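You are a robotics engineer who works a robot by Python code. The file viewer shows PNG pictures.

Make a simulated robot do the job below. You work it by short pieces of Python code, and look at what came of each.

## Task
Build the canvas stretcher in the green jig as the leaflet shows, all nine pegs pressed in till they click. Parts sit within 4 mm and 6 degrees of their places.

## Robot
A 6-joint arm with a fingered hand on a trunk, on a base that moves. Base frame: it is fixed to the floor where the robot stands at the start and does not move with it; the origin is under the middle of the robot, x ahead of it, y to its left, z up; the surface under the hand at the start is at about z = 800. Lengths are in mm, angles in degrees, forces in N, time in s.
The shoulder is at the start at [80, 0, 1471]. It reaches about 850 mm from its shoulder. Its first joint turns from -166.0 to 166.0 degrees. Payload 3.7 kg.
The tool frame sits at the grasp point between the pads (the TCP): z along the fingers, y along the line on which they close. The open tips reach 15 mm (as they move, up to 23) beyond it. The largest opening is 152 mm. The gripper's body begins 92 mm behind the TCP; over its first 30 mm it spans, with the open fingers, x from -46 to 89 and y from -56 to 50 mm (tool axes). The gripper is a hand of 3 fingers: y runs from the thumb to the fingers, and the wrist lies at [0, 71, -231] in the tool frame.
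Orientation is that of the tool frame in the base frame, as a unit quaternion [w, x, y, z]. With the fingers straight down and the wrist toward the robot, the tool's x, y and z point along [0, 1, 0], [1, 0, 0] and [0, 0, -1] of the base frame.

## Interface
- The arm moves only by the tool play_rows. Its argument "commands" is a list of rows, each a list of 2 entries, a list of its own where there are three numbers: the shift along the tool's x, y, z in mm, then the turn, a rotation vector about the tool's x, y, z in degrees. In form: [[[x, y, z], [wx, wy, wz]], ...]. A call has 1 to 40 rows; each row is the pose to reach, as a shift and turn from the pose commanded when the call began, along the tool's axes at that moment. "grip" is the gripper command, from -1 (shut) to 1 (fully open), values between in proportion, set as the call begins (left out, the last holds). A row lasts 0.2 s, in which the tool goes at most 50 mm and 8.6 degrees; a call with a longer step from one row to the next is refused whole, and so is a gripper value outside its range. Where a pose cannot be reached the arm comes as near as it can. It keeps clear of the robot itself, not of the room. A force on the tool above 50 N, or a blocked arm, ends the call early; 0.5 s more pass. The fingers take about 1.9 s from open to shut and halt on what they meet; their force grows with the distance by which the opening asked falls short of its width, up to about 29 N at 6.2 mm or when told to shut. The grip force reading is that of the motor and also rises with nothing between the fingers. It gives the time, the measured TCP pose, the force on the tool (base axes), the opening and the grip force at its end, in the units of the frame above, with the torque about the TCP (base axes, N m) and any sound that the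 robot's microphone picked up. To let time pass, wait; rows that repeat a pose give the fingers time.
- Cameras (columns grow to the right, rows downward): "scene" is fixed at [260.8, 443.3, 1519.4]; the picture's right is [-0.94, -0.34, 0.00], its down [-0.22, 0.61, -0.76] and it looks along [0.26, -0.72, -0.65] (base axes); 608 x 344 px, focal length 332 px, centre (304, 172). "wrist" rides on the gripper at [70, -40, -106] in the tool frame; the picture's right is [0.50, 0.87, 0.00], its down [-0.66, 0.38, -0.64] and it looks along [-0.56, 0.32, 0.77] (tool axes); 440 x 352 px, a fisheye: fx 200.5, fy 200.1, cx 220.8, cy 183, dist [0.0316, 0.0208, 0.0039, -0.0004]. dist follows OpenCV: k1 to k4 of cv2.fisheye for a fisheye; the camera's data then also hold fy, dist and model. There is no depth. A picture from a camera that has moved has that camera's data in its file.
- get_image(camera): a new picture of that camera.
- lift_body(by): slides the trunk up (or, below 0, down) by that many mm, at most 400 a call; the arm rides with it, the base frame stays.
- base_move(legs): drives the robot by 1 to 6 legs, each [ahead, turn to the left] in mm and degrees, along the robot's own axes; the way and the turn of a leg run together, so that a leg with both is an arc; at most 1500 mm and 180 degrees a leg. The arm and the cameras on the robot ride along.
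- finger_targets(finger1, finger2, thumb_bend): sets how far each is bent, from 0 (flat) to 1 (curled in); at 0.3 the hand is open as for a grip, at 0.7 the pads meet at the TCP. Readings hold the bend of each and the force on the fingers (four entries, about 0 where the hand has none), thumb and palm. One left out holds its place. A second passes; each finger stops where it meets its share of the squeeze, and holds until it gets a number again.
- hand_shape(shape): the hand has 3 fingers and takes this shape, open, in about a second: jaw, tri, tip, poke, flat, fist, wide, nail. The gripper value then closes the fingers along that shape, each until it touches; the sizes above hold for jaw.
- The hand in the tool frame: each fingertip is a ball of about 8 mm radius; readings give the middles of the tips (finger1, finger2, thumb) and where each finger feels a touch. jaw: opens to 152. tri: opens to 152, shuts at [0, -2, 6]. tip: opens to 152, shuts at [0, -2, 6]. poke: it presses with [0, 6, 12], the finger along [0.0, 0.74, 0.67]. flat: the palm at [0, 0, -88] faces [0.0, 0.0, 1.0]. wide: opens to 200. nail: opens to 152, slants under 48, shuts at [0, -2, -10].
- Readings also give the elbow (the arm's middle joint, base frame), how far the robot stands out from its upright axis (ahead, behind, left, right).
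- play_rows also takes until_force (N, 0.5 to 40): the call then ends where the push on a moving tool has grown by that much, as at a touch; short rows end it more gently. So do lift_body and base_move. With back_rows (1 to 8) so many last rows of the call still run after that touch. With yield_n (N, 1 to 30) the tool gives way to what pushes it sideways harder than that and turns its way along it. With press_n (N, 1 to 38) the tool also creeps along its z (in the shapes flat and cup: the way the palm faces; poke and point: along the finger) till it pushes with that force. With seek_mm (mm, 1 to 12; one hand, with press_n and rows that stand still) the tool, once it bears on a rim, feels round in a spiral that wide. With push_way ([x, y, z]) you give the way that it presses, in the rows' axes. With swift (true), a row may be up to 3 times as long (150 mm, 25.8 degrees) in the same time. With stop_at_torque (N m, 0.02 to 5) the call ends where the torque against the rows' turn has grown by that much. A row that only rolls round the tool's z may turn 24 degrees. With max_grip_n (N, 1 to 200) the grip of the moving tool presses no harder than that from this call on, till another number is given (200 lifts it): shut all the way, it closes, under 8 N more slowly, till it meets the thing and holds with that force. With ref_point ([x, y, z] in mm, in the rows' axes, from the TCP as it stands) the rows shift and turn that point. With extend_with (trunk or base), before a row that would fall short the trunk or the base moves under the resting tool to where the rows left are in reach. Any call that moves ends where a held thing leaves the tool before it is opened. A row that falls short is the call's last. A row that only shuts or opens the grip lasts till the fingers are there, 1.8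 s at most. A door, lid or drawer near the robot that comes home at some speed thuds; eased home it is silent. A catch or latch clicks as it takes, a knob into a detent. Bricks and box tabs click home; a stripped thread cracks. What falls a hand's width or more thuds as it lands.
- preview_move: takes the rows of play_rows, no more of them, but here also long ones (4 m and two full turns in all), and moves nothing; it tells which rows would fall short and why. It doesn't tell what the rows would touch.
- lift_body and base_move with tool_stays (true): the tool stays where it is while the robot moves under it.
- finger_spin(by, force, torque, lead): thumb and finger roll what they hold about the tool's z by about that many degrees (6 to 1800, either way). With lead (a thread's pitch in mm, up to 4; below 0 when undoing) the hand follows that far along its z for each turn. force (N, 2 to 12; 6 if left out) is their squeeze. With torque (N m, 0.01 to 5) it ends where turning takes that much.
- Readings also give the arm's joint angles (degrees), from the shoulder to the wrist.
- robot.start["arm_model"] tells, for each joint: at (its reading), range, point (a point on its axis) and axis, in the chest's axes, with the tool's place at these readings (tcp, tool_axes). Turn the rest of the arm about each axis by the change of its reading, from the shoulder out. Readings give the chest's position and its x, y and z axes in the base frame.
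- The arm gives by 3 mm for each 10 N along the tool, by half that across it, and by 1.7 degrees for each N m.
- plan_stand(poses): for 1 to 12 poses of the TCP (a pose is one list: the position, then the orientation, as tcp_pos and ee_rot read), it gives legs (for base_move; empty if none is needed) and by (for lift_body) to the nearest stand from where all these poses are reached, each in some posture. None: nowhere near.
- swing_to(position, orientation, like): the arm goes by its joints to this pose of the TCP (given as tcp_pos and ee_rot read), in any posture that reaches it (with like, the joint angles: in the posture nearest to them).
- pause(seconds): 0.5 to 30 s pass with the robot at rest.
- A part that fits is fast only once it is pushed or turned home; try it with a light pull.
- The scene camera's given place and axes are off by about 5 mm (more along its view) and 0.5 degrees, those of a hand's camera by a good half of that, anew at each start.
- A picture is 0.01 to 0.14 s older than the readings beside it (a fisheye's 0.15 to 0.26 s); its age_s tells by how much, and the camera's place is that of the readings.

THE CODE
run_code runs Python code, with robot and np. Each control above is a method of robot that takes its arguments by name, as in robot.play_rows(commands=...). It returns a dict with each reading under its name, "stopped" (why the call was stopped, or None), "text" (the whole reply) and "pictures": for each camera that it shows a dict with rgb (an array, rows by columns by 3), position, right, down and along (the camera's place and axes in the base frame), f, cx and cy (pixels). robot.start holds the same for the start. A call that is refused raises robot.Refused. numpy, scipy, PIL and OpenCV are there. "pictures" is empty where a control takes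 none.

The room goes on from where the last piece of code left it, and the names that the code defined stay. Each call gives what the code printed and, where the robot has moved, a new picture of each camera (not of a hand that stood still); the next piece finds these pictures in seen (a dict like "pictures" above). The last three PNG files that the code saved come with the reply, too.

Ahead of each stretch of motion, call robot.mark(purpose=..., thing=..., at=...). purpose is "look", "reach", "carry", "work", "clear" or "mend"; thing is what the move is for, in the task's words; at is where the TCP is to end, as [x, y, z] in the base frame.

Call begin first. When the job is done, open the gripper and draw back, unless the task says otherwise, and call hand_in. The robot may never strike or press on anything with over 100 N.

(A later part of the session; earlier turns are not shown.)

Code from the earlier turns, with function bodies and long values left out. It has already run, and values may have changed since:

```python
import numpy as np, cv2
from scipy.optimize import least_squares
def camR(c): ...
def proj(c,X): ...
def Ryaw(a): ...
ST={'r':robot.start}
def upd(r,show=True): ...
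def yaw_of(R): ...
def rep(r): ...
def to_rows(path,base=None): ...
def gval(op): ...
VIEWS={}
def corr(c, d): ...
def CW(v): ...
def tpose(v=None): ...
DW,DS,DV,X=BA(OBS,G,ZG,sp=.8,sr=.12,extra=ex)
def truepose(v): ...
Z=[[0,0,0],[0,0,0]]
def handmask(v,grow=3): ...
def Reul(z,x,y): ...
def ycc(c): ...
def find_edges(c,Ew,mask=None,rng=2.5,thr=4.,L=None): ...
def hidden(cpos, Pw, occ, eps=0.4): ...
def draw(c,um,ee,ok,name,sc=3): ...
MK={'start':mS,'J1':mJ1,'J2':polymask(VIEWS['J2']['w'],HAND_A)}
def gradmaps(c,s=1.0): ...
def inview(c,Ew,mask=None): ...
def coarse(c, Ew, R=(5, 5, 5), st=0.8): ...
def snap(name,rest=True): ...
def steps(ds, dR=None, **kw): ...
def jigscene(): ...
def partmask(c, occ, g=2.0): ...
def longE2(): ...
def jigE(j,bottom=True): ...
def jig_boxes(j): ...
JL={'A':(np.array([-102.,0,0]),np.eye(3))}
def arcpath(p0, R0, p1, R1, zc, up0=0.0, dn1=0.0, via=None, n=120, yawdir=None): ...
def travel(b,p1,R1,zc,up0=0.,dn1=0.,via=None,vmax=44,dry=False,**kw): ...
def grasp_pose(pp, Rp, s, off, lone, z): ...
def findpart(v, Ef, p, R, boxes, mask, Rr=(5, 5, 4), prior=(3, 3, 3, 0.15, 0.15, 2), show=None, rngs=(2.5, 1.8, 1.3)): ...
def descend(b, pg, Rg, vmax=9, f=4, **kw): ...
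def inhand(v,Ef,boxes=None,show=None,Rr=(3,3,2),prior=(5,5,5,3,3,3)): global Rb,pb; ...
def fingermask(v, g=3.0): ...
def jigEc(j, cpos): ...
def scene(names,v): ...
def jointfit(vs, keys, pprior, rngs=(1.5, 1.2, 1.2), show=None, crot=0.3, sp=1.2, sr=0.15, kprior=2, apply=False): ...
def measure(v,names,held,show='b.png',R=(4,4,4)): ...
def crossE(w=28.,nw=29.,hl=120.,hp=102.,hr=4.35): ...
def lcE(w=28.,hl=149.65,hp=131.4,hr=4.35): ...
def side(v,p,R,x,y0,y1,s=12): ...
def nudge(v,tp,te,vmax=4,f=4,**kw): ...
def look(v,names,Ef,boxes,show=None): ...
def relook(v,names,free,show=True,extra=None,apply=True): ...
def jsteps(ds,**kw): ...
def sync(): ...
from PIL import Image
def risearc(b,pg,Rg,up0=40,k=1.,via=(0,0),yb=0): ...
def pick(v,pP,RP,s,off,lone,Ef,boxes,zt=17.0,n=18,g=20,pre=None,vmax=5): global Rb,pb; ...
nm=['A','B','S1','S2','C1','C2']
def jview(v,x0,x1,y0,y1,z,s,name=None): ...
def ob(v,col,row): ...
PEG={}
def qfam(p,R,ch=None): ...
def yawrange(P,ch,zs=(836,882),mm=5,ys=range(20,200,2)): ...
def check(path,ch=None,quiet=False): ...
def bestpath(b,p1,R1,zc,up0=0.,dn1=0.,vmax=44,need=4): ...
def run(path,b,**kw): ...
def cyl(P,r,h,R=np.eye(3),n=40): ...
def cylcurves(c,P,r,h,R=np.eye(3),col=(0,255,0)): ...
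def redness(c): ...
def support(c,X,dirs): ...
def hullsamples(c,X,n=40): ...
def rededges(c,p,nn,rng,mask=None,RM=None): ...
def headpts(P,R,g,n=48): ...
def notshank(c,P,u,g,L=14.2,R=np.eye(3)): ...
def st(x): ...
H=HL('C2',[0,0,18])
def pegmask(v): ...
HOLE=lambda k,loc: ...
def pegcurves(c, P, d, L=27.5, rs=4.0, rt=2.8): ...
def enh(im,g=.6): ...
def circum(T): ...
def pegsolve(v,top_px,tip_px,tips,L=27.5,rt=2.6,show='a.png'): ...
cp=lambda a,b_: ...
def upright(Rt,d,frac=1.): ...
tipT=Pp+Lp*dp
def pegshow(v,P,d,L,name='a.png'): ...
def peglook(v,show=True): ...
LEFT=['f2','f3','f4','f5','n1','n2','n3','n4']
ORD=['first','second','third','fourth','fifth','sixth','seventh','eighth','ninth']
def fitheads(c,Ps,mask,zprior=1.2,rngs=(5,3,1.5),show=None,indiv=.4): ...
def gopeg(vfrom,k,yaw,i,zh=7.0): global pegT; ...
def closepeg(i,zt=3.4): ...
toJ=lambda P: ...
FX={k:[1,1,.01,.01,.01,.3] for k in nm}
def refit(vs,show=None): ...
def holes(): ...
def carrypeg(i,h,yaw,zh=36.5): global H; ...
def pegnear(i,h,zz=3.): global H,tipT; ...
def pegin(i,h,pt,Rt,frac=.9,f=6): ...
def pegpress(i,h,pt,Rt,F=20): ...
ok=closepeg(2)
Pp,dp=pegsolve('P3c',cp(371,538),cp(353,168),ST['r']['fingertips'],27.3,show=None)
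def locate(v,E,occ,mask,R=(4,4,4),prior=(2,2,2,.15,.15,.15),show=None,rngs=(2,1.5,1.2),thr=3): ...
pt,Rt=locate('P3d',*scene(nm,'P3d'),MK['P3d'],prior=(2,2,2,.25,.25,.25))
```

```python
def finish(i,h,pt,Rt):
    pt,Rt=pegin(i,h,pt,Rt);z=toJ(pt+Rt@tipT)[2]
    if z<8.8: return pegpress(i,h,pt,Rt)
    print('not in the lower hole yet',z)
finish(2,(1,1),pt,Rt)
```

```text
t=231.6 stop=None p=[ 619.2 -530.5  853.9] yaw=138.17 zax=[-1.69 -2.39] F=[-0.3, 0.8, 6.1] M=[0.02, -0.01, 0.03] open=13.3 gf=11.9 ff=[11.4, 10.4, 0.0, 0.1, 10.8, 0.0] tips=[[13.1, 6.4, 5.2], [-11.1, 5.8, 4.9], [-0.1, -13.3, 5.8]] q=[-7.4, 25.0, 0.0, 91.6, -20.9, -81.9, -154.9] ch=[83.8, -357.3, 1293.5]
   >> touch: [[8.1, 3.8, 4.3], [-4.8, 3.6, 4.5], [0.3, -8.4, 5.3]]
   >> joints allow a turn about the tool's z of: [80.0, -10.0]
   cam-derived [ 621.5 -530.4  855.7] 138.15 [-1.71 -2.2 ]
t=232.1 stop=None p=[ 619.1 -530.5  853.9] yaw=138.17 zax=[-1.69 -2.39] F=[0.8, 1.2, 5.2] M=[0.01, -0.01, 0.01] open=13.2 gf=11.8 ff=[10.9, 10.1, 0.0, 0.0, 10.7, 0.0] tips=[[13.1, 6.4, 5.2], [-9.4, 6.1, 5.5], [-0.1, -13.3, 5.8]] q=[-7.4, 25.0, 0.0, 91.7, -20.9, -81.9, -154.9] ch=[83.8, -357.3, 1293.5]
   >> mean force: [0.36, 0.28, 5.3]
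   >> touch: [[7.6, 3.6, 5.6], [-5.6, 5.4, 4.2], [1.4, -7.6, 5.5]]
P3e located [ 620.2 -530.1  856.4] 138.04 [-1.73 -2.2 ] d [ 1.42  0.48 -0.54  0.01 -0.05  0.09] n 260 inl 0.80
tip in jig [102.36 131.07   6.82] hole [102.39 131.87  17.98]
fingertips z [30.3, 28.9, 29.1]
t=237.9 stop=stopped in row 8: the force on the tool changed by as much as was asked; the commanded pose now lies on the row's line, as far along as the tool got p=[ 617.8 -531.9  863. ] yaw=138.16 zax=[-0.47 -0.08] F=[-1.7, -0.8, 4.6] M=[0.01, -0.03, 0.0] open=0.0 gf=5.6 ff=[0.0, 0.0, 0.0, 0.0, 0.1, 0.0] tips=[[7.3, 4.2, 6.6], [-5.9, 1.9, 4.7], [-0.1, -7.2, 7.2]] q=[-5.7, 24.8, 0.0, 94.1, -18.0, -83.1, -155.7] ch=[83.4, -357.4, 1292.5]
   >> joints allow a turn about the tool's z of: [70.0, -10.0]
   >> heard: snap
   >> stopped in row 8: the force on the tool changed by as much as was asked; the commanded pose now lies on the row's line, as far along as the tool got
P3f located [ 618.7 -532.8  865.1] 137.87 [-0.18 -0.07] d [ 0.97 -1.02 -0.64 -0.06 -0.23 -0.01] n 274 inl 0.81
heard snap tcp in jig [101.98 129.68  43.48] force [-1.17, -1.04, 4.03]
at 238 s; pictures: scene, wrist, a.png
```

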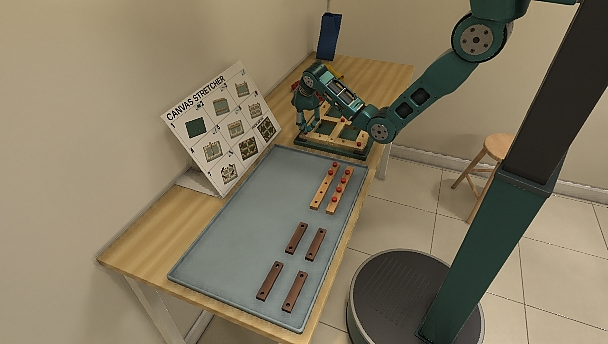

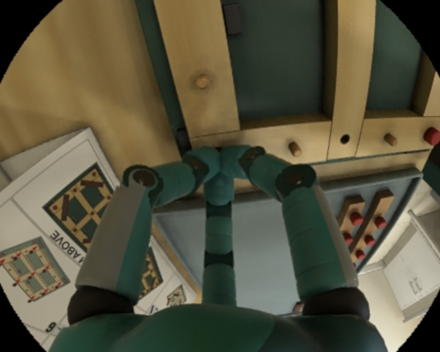

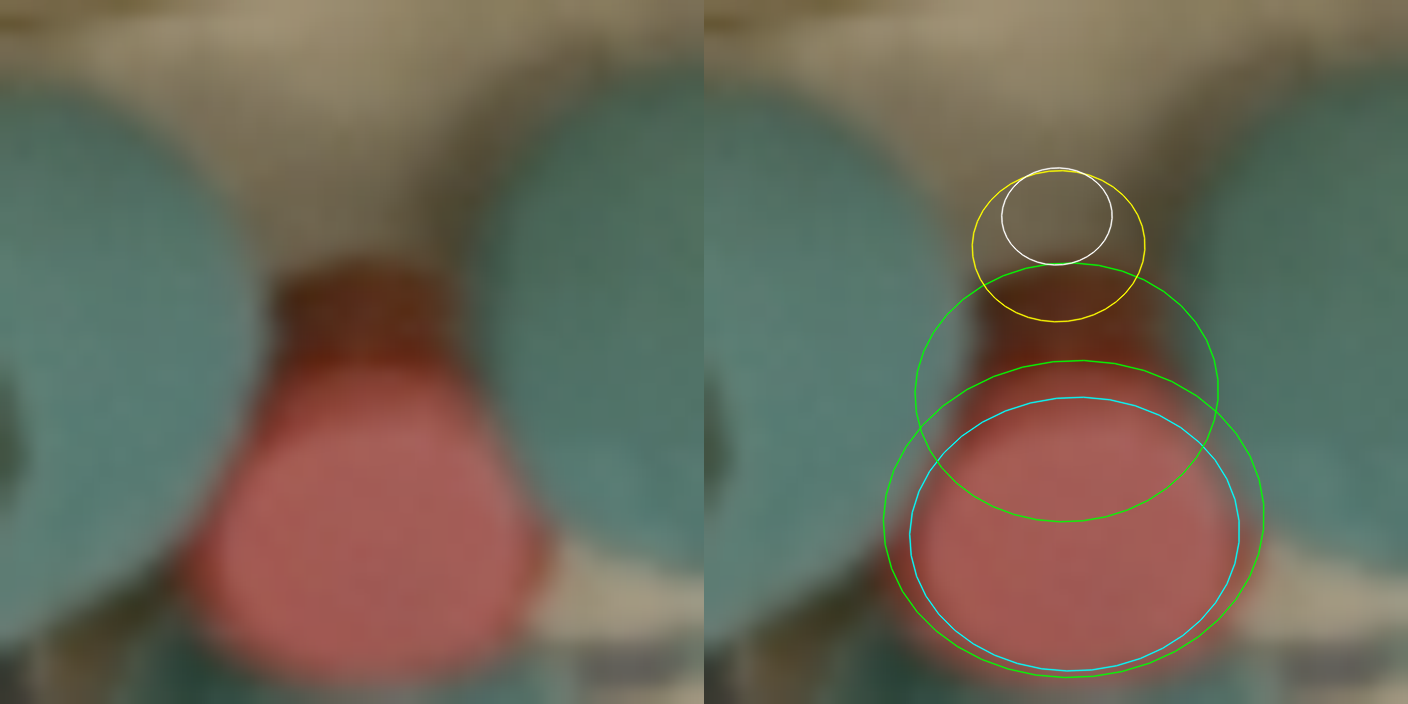

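```python
def fetch(i,k,yp,h,yh):
    gopeg('P%df'%i,k,yp,i)
    if np.abs(pegT[:2]).max()>4 or not 3<pegT[2]<10: print('odd fit');return
    if not closepeg(i): print('grip uneven');return
    if max(t[2] for t in ST['r']['touch'] if t is not None)>10: print('touches rack');return
    LEFT.remove(k);carrypeg(i,h,yh);v='P%dc'%(i+1)
    jointfit({v:nm},[],FX,show=v,rngs=(2,1.5,1.2),sp=2.5,sr=.25,apply=True);holes()
    Image.open('a.png').save('b.png');pegshow(v,np.array([.8,.2,.7]),np.array([0,0,1.]),27.3)
print(ST['r']['touch'] if 'touch' in ST['r'] else None)
fetch(3,'f4',142,(1,-1),115)
```

```text
None
rows 9 margin 12.3 reach 457.8 bulge 0
t=240.6 stop=None p=[ 467.3 -355.6  836.7] yaw=141.95 zax=[0.05 0.15] F=[0.0, -0.2, 0.4] M=[0.04, -0.02, 0.0] open=29.9 gf=0.0 ff=[0.0, 0.0, 0.0, 0.0, 0.0, 0.0] tips=[[21.3, 11.9, 7.3], [-21.4, 11.8, 5.5], [0.4, -24.3, 5.6]] q=[-35.4, -1.8, 0.0, 125.8, -31.4, -96.6, -137.4] ch=[84.3, -357.0, 1292.9]
   >> joints allow a turn about the tool's z of: [30.0, -30.0]
t=241.1 stop=None p=[ 467.1 -355.7  837. ] yaw=141.95 zax=[0.16 0.2 ] F=[0.9, -0.2, 0.3] M=[0.0, 0.01, 0.01] open=29.9 gf=0.1 ff=[0.0, 0.0, 0.0, 0.0, 0.2, 0.0] tips=[[21.3, 11.9, 7.3], [-21.4, 11.8, 5.5], [0.4, -24.3, 5.6]] q=[-35.3, -1.8, 0.0, 125.9, -31.3, -96.6, -137.4] ch=[84.1, -356.9, 1292.9]
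   >> mean force: [-0.19, 0.01, 0.02]
shift [ 0.16  0.41 -0.34] each [ 0.1  0.2  0.3 -0.3 -0.1 -0.1 -0.2  0.1] n [40, 40, 40, 40] rms 0.50
['f4', 'f5', 'n1', 'n2'] peg top in tool [-1.81 -2.65  4.68]
t=242.9 stop=None p=[ 468.1 -356.5  836.6] yaw=141.80 zax=[-0.05  0.1 ] F=[-3.5, 0.3, 2.1] M=[-0.06, 0.08, -0.04] open=11.6 gf=11.7 ff=[12.9, 9.7, 0.0, 0.1, 10.5, 0.1] tips=[[13.9, 7.7, 7.5], [-10.7, 6.0, 6.3], [0.2, -13.5, 4.5]] q=[-35.2, -1.3, 0.0, 125.0, -31.3, -96.5, -137.4] ch=[82.2, -357.6, 1293.5]
   >> mean force: [-2.85, -0.41, 1.65]
   >> touch: [[12.8, 3.5, 11.2], [-6.2, 3.6, 6.5], [0.6, -6.8, 5.9]]
touches rack
at 243 s; pictures: scene, wrist, a.png
```

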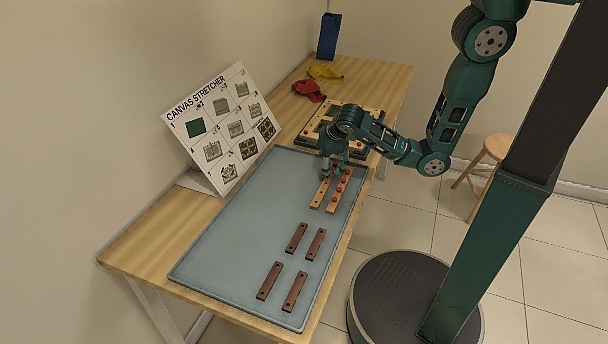

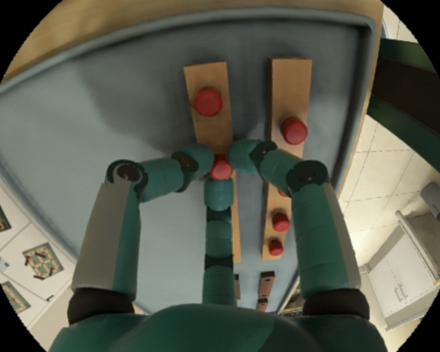

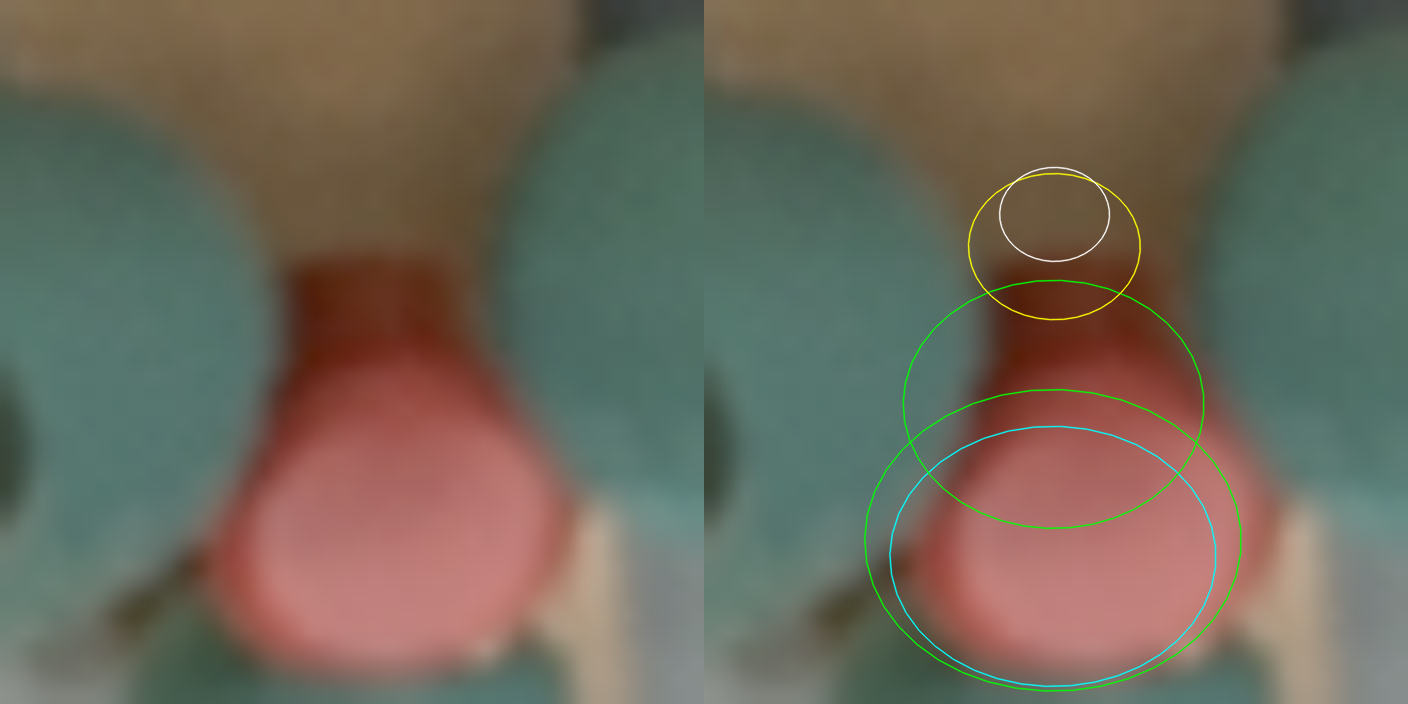

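```python
def afterpick(i,k,h,yh):
    LEFT.remove(k);carrypeg(i,h,yh);v='P%dc'%(i+1)
    jointfit({v:nm},[],FX,show=v,rngs=(2,1.5,1.2),sp=2.5,sr=.25,apply=True);holes()
    Image.open('a.png').save('b.png');pegshow(v,np.array([.8,.2,.7]),np.array([0,0,1.]),27.3)
def fetch(i,k,yp,h,yh):
    gopeg('P%df'%i,k,yp,i,zh=8.5)
    if np.abs(pegT[:2]).max()>4 or not 4<pegT[2]<12: print('odd fit');return
    if not closepeg(i,zt=4.7): print('grip uneven');return
    if max(t[2] for t in ST['r']['touch'] if t is not None)>10: print('touches rack');return
    afterpick(i,k,h,yh)
afterpick(3,'f4',(1,-1),115)
```

```text
rows 14 margin 9.2 reach 576.0 bulge 0
t=246.3 stop=None p=[ 611.5 -795.   876.2] yaw=115.54 zax=[ 0.14 -0.09] F=[-0.8, 0.7, 0.4] M=[-0.03, 0.02, -0.01] open=10.9 gf=8.2 ff=[9.1, 7.6, 0.0, 0.0, 7.7, 0.0] tips=[[12.4, 6.8, 6.7], [-10.7, 6.0, 6.3], [0.3, -13.0, 6.4]] q=[20.0, 49.1, 0.0, 50.8, -17.6, -63.6, -152.3] ch=[83.1, -357.0, 1293.7]
   >> touch: [[8.0, 4.6, 6.1], [-6.9, 4.1, 6.3], [-0.2, -6.9, 5.5]]
   >> joints allow a turn about the tool's z of: [30.0, -10.0]
t=246.8 stop=None p=[ 611.6 -795.   876.1] yaw=115.54 zax=[ 0.27 -0.17] F=[-0.2, 0.7, 0.3] M=[-0.04, 0.02, -0.05] open=11.0 gf=8.2 ff=[9.2, 7.6, 0.0, 0.1, 7.7, 0.1] tips=[[12.4, 6.8, 6.7], [-10.7, 6.0, 6.3], [0.3, -13.0, 6.4]] q=[20.0, 49.0, 0.0, 51.0, -17.6, -63.5, -152.3] ch=[83.1, -357.0, 1293.7]
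   >> mean force: [0.0, -0.43, -0.55]
   >> touch: [[8.2, 3.4, 6.0], [-6.2, 3.5, 6.6], [0.7, -7.9, 6.5]]
P4c located [ 611.2 -793.9  876.9] 115.46 [ 0.07 -0.21] d [ 1.17  1.5  -0.35  0.21  0.05  0.11] n 602 inl 0.72
cost 159.3 {} common rot [-0.01 -0.09  0.  ]
  P4c [ 1.79  0.38 -1.5  -0.02 -0.15  0.01]
  A [-101.47   -0.33    0.  ] [-0.07 -0.   -0.  ]
  B [102.26  -0.28   0.  ] [-0.06  0.   -0.  ]
  S1 [  -0.27 -133.34   -0.01] [-90.18  -0.01   0.  ]
  S2 [  0.76 130.43  -0.  ] [-89.6   -0.01   0.  ]
  C1 [-0.31 -1.7  -0.  ] [-90.01   0.    -0.  ]
  C2 [ 0.25 -1.91 -0.  ] [ 0.13  0.   -0.  ]
(0, 0) [ 0.3 -1.9] lower-upper [-0.6  0.2] done
(0, 1) [ -0.  129.5] lower-upper [0.8 0.9] 
(0, -1) [   0.5 -133.3] lower-upper [-0.8 -0. ] 
(1, 0) [101.7  -1.7] lower-upper [0.6 1.4] 
(-1, 0) [-102.3   -1.7] lower-upper [0.8 1.4] 
(1, 1) [102.6 131.1] lower-upper [-0.2 -0. ] done
(-1, 1) [-101.   129.7] lower-upper [-0.3  1.4] done
(1, -1) [ 101.5 -133.7] lower-upper [0.6 2. ] 
(-1, -1) [-102.1 -133. ] lower-upper [0.4 1.3]
at 247 s; pictures: scene, wrist, b.png, a.png
```

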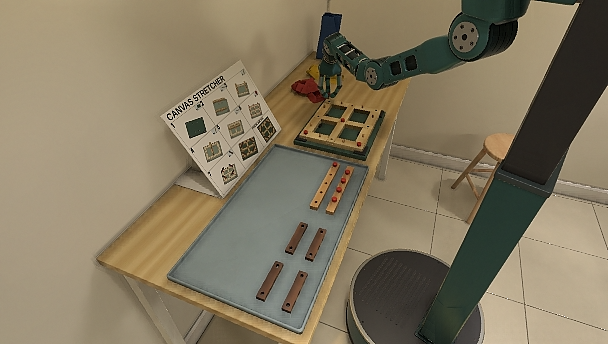

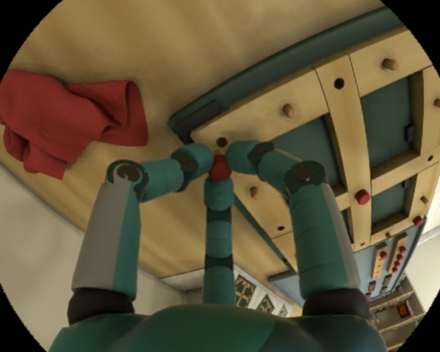

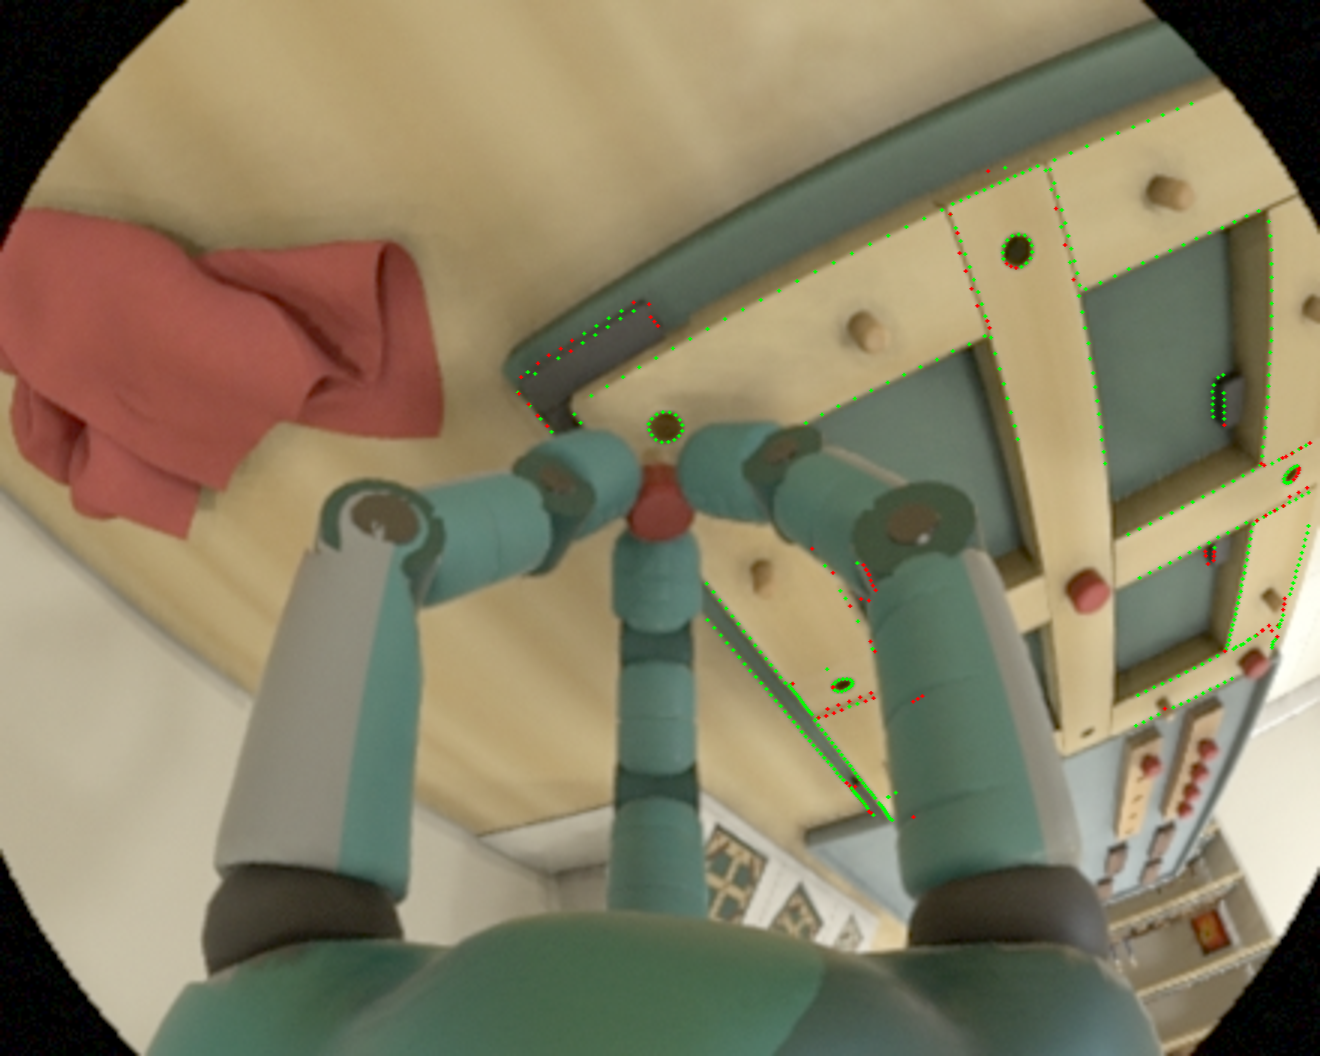

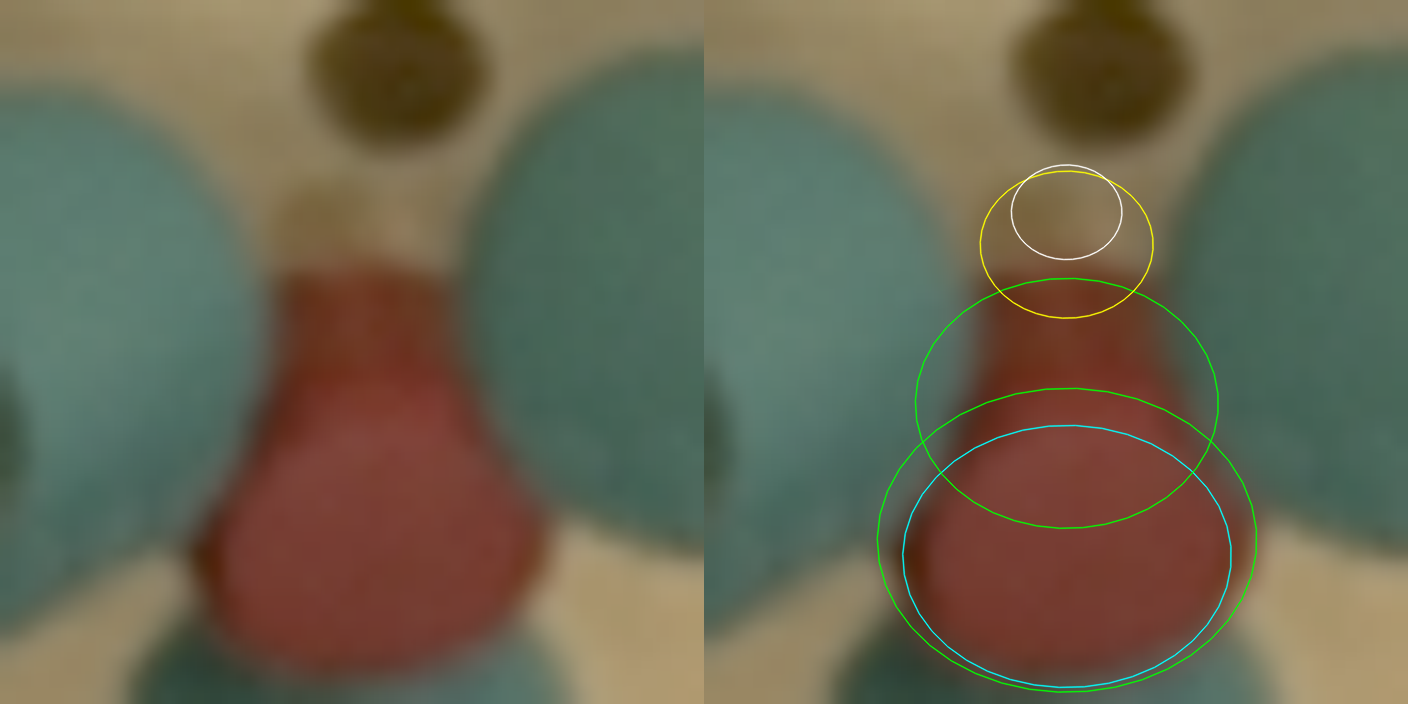

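```python
JL['A']=(np.array([-101.5,-1.2,0]),JL['A'][1]);JL['B']=(np.array([102.25,-0.8,0]),JL['B'][1]);sync()
Pp,dp=pegsolve('P4c',cp(372,540),cp(338,172),ST['r']['fingertips'],27.3,show=None)
pt,Rt=pegnear(3,(1,-1))
```

```text
L 27.3 top [1.42 0.26 1.39] tilt [-4.  -1.4] tip [-0.48 -0.41 28.62] res [-0.   0.   0.  -0.   0.   0.  -0.2 -0.1]
move [-2.3 -0.8 -6.2]
t=247.9 stop=None p=[ 608.9 -795.5  869.6] yaw=115.63 zax=[-4.23 -0.5 ] F=[0.6, 0.2, -0.8] M=[0.0, 0.02, 0.03] open=10.8 gf=8.2 ff=[8.8, 7.5, 0.0, 0.0, 7.7, 0.0] tips=[[12.4, 6.8, 6.7], [-10.7, 6.0, 6.3], [0.3, -13.0, 6.4]] q=[18.8, 52.6, 0.0, 42.5, -21.4, -62.3, -150.9] ch=[83.2, -356.9, 1293.7]
   >> touch: [[8.3, 3.6, 6.0], [-6.1, 4.1, 5.9], [-0.9, -7.0, 5.5]]
   >> joints allow a turn about the tool's z of: [20.0, -10.0]
   cam-derived [ 609.2 -794.8  870.9] 115.55 [-4.18 -0.39]
t=248.4 stop=None p=[ 608.7 -795.5  869.5] yaw=115.38 zax=[-4.26 -0.37] F=[-0.9, 0.6, 0.2] M=[-0.02, 0.02, -0.01] open=10.8 gf=8.5 ff=[8.5, 7.3, 0.1, 0.0, 7.7, 0.0] tips=[[12.4, 7.3, 7.5], [-10.7, 6.0, 6.3], [0.3, -13.0, 6.4]] q=[18.8, 52.6, 0.0, 42.5, -21.3, -62.3, -150.9] ch=[83.1, -356.9, 1293.7]
   >> mean force: [-0.39, -0.5, 0.02]
   >> touch: [[7.9, 3.7, 6.1], [-6.2, 4.7, 6.2], [0.5, -6.4, 6.2]]
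P4d located [ 608.5 -794.5  871.5] 115.4 [-4.06 -0.43] d [ 1.02  0.21 -0.57 -0.02 -0.2   0.03] n 621 inl 0.74
tip in jig [ 101.65 -132.66   21.28] hole [ 101.54 -133.66   17.97]
fingertips z [43.4, 43.0, 43.2]
at 248 s; pictures: scene, wrist, a.png
```

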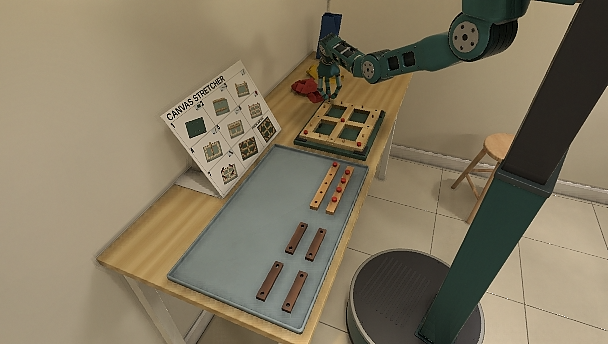

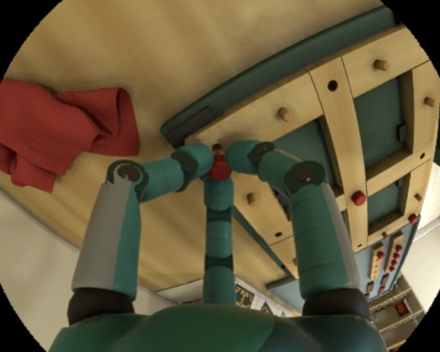

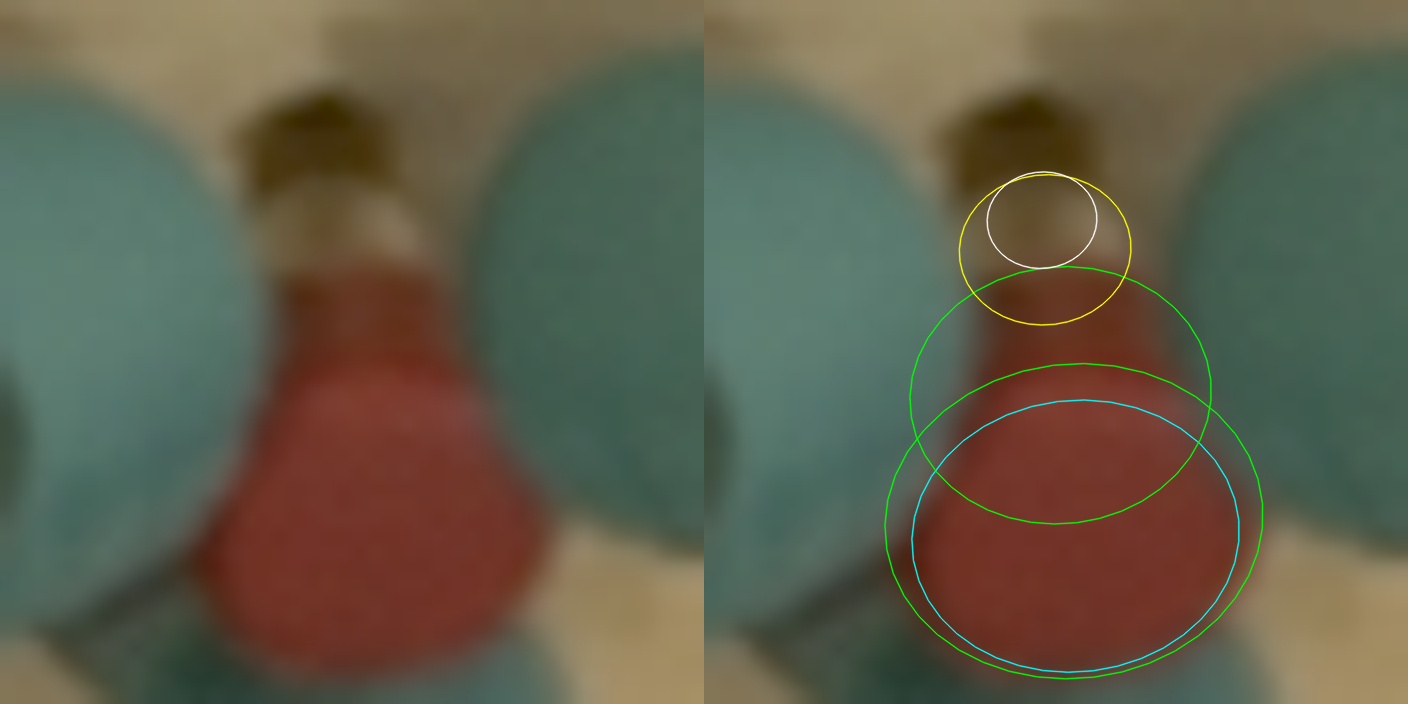

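```python
finish(3,(1,-1),pt,Rt)
```

```text
t=250.7 stop=None p=[ 610.  -794.7  856.2] yaw=115.49 zax=[-4.15 -0.35] F=[-1.0, 1.7, 3.1] M=[0.08, 0.03, 0.0] open=11.6 gf=12.5 ff=[13.1, 11.6, 0.0, 0.0, 10.9, 0.0] tips=[[12.4, 7.2, 7.1], [-11.0, 5.6, 5.5], [0.1, -12.7, 5.7]] q=[18.8, 53.7, 0.0, 36.9, -22.3, -58.2, -148.9] ch=[83.4, -357.4, 1294.1]
   >> touch: [[7.9, 3.7, 5.8], [-6.0, 4.2, 6.6], [-0.3, -6.4, 5.3]]
   >> joints allow a turn about the tool's z of: [10.0, -10.0]
   cam-derived [ 609.8 -794.   856.4] 115.47 [-4.18 -0.22]
t=251.2 stop=None p=[ 610.  -794.7  856.2] yaw=115.49 zax=[-4.15 -0.35] F=[-0.8, 1.7, 3.5] M=[0.02, 0.03, 0.02] open=11.4 gf=12.0 ff=[12.8, 11.0, 0.0, 0.1, 10.5, 0.0] tips=[[12.4, 7.2, 7.1], [-11.0, 6.1, 6.3], [0.1, -12.7, 5.7]] q=[18.8, 53.7, 0.0, 36.9, -22.3, -58.2, -148.9] ch=[83.4, -357.4, 1294.1]
   >> mean force: [-1.22, 1.36, 3.3]
   >> touch: [[8.0, 4.0, 6.4], [-6.0, 4.2, 5.6], [0.4, -7.0, 5.6]]
P4e located [ 609.5 -794.9  856.7] 115.33 [-4.16 -0.42] d [ 0.24 -0.19 -0.81  0.16 -0.2   0.04] n 590 inl 0.71
tip in jig [ 102.59 -132.98    6.53] hole [ 101.54 -133.66   17.97]
fingertips z [29.1, 28.2, 29.1]
t=256.3 stop=stopped in row 8: the force on the tool changed by as much as was asked; the commanded pose now lies on the row's line, as far along as the tool got p=[ 607.7 -795.2  862.9] yaw=115.54 zax=[ 0.14 -0.09] F=[-2.7, 0.7, 5.8] M=[0.02, 0.05, -0.03] open=0.7 gf=20.9 ff=[20.3, 17.0, 0.0, 0.0, 0.0, 0.0] tips=[[8.1, 4.0, 6.7], [-8.3, 4.9, 5.5], [0.2, -4.7, 5.2]] q=[20.2, 49.1, 0.0, 47.6, -17.9, -60.7, -151.6] ch=[82.6, -355.2, 1291.9]
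   >> touch: [[6.6, 3.4, 14.6], [-6.0, 4.0, 13.9], -]
   >> joints allow a turn about the tool's z of: [30.0, -10.0]
   >> heard: snap
   >> stopped in row 8: the force on the tool changed by as much as was asked; the commanded pose now lies on the row's line, as far along as the tool got
P4f located [ 607.8 -795.3  863.5] 115.35 [-0.   -0.13] d [ 1.36 -0.28 -1.69  0.26 -0.05  0.27] n 523 inl 0.72
heard snap tcp in jig [ 102.41 -132.98   41.85] force [-1.87, 1.7, 5.95]
at 257 s; pictures: scene, wrist, a.png
```

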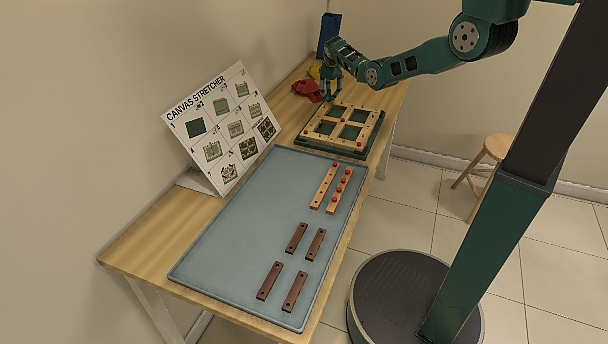

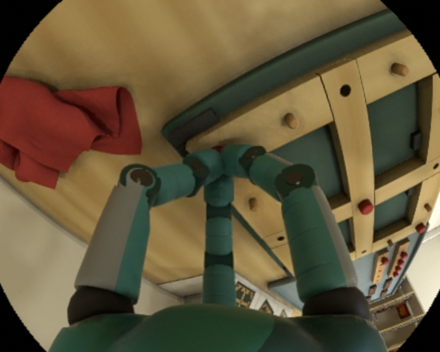

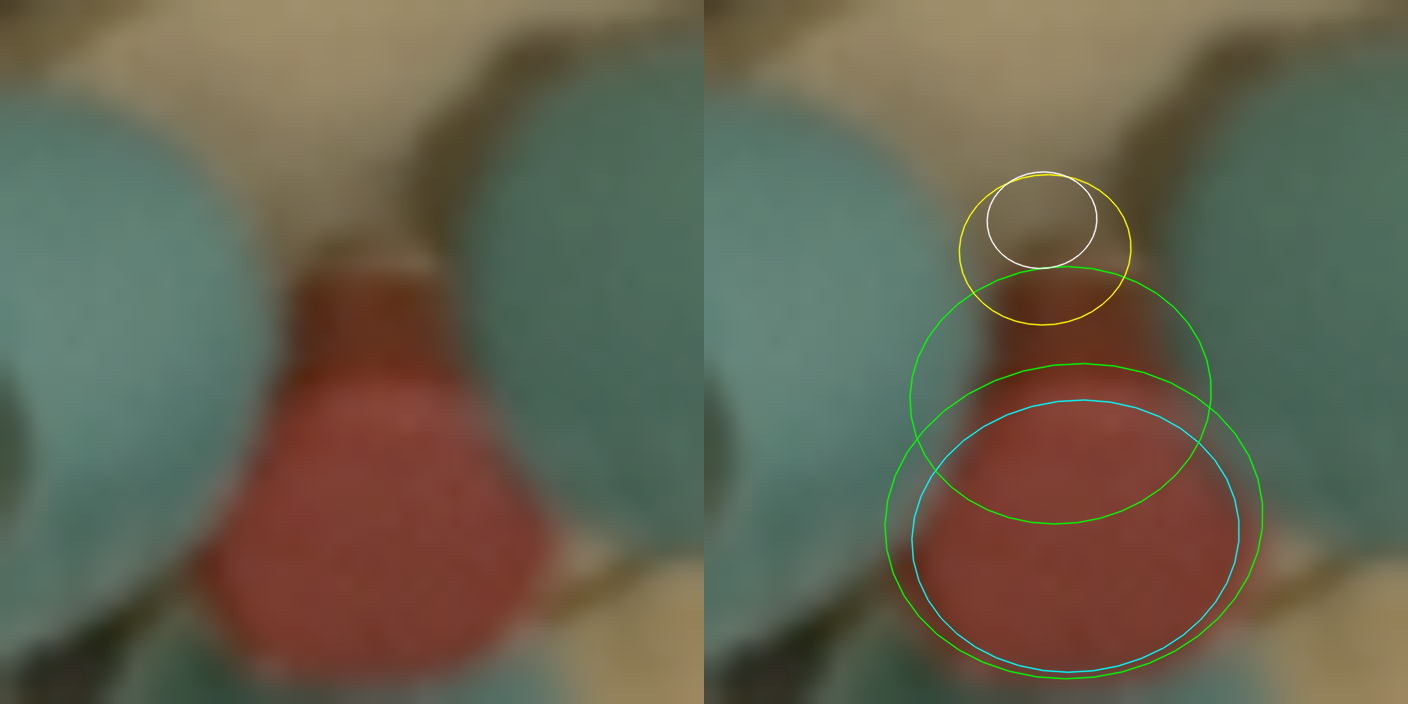

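```python
def gopeg(vfrom,k,yaw,i,zh=7.0):
    global pegT
    b=tpose(vfrom);p1=PEG[k]+[0,0,zh];R1=Ryaw(yaw)
    path=bestpath(b,p1,R1,884,up0=8,dn1=16)
    robot.mark(purpose='reach',thing=ORD[i]+' red peg',at=[float(x) for x in PEG[k]+[0,0,3]])
    rows=to_rows(path,b);pv=robot.preview_move(commands=rows)
    if 'every row is in reach' not in pv['text']: print(pv['text']);raise RuntimeError('short')
    if max(ST['r']['finger forces'])>4: rows=[Z]+rows
    r=upd(robot.play_rows(commands=rows,grip=gval(31)),False)
    if r.get('heard') or r['stopped']: print('!!',r.get('heard'),r['stopped'])
    v='P%da'%(i+1);snap(v);rep(ST['r']);DV[v]=np.zeros(6);c=CW(v);m=handmask(v,1)
    def vis(j):
        u=proj(c,PEG[j]);return 14<u[0]<426 and 14<u[1]<280 and m[int(u[1]),int(u[0])] and np.linalg.norm(u-[220,183])<215
    ks=[k]+[j for j in LEFT if j!=k and vis(j)][:3]
    Q=fitheads(c,[PEG[j] for j in ks],m,show='a.png')
    pt,Rt=tpose(v);pegT=Rt.T@(Q[0]-pt);print(ks,'peg top in tool',np.round(pegT,2))
fetch(4,'f5',135,(-1,-1),100)
```

```text
rows 13 margin 12.2 reach 573.6 bulge 0
t=261.7 stop=None p=[ 465.8 -400.2  840.4] yaw=134.67 zax=[-0.15  0.06] F=[-0.4, 0.5, -0.3] M=[0.0, 0.05, 0.01] open=31.2 gf=0.0 ff=[0.1, 0.0, 0.0, 0.0, 0.1, 0.1] tips=[[20.8, 11.3, 6.6], [-21.4, 12.4, 5.9], [-0.5, -24.6, 5.8]] q=[-27.2, -1.8, 0.0, 126.3, -31.1, -96.8, -138.6] ch=[83.8, -358.4, 1293.0]
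   >> mean force: [-0.25, 0.25, -0.11]
shift [ 1.7  1.5 -1.6] each [ 0.5 -0.  -0.1  0.  -0.2  0.3  0.1 -0.1] n [40, 40, 40, 40] rms 0.54
['f5', 'n1', 'n2', 'n3'] peg top in tool [-0.53 -1.77  6.58]
t=263.4 stop=None p=[ 467.8 -401.1  837.3] yaw=134.67 zax=[-0.26  0.02] F=[-0.6, -1.4, -0.1] M=[0.02, 0.01, 0.02] open=12.7 gf=12.3 ff=[11.3, 10.2, 0.0, 0.0, 10.1, 0.0] tips=[[11.5, 5.9, 5.3], [-12.9, 6.7, 5.0], [0.3, -13.6, 4.9]] q=[-26.8, -1.6, 0.0, 125.5, -30.9, -96.2, -138.6] ch=[83.7, -358.5, 1293.0]
   >> mean force: [-1.05, -0.41, 0.13]
   >> touch: [[6.3, 3.5, 6.5], [-8.5, 3.3, 5.3], [-0.2, -6.9, 5.0]]
rows 12 margin 8.1 reach 445.8 bulge 0
t=266.2 stop=None p=[ 404.3 -790.2  876.3] yaw=100.10 zax=[0.11 0.01] F=[0.6, -1.0, 1.0] M=[-0.02, 0.0, 0.0] open=13.1 gf=8.2 ff=[8.0, 7.9, 0.1, 0.0, 8.1, 0.0] tips=[[11.5, 5.9, 5.3], [-12.9, 6.7, 5.0], [0.3, -13.6, 4.9]] q=[35.9, 23.8, 0.0, 99.0, -15.4, -85.5, -159.4] ch=[83.7, -358.5, 1293.0]
   >> touch: [[6.3, 3.0, 5.6], [-8.5, 4.1, 4.1], [-0.1, -7.4, 6.5]]
   >> joints allow a turn about the tool's z of: [70.0, -10.0]
t=266.7 stop=None p=[ 404.6 -789.7  876.4] yaw=100.10 zax=[ 0.25 -0.21] F=[0.6, 0.1, -0.6] M=[-0.01, 0.01, 0.02] open=13.0 gf=8.0 ff=[7.5, 7.2, 0.0, 0.1, 7.7, 0.0] tips=[[11.5, 5.9, 5.3], [-12.9, 6.7, 5.0], [0.3, -13.6, 4.9]] q=[35.8, 23.7, 0.0, 99.1, -15.5, -85.5, -159.4] ch=[83.8, -358.5, 1293.0]
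   >> mean force: [0.51, -0.24, 0.28]
   >> touch: [[6.4, 2.6, 5.7], [-7.6, 5.0, 4.6], [-0.4, -7.4, 5.8]]
P5c located [ 403.7 -788.4  878.4] 99.64 [ 0.18 -0.36] d [ 1.79  1.35 -1.24  0.33 -0.41  0.12] n 478 inl 0.62
cost 160.4 {} common rot [ 0.29 -0.1   0.17]
  P5c [ 1.    2.12 -1.61  0.46 -0.17  0.28]
  A [-101.45   -1.4    -0.  ] [-0.05  0.   -0.  ]
  B [101.92  -0.79   0.  ] [-0.07  0.   -0.  ]
  S1 [   0.4  -133.07   -0.01] [-90.    -0.01   0.  ]
  S2 [  2.97 129.73  -0.  ] [-89.7   -0.01   0.  ]
  C1 [-1.29 -0.88 -0.  ] [-90.66  -0.    -0.  ]
  C2 [ 0.83 -1.39 -0.  ] [-0.22 -0.   -0.  ]
(0, 0) [ 0.8 -1.4] lower-upper [-2.1  0.5] done
(0, 1) [  1.3 130. ] lower-upper [ 1.6 -0.3] 
(0, -1) [   0.3 -132.8] lower-upper [ 0.1 -0.3] 
(1, 0) [100.7  -2.1] lower-upper [1.2 1.3] 
(-1, 0) [-103.3    0.3] lower-upper [ 1.8 -1.7] 
(1, 1) [104.8 130.3] lower-upper [-2.7  0.4] done
(-1, 1) [-98.8 129.2] lower-upper [-2.5  0.8] done
(1, -1) [ 102.2 -133.1] lower-upper [-0.5  0.9] done
(-1, -1) [-101.4 -133.1] lower-upper [-0.2  0.3]
at 267 s; pictures: scene, wrist, b.png, a.png
```

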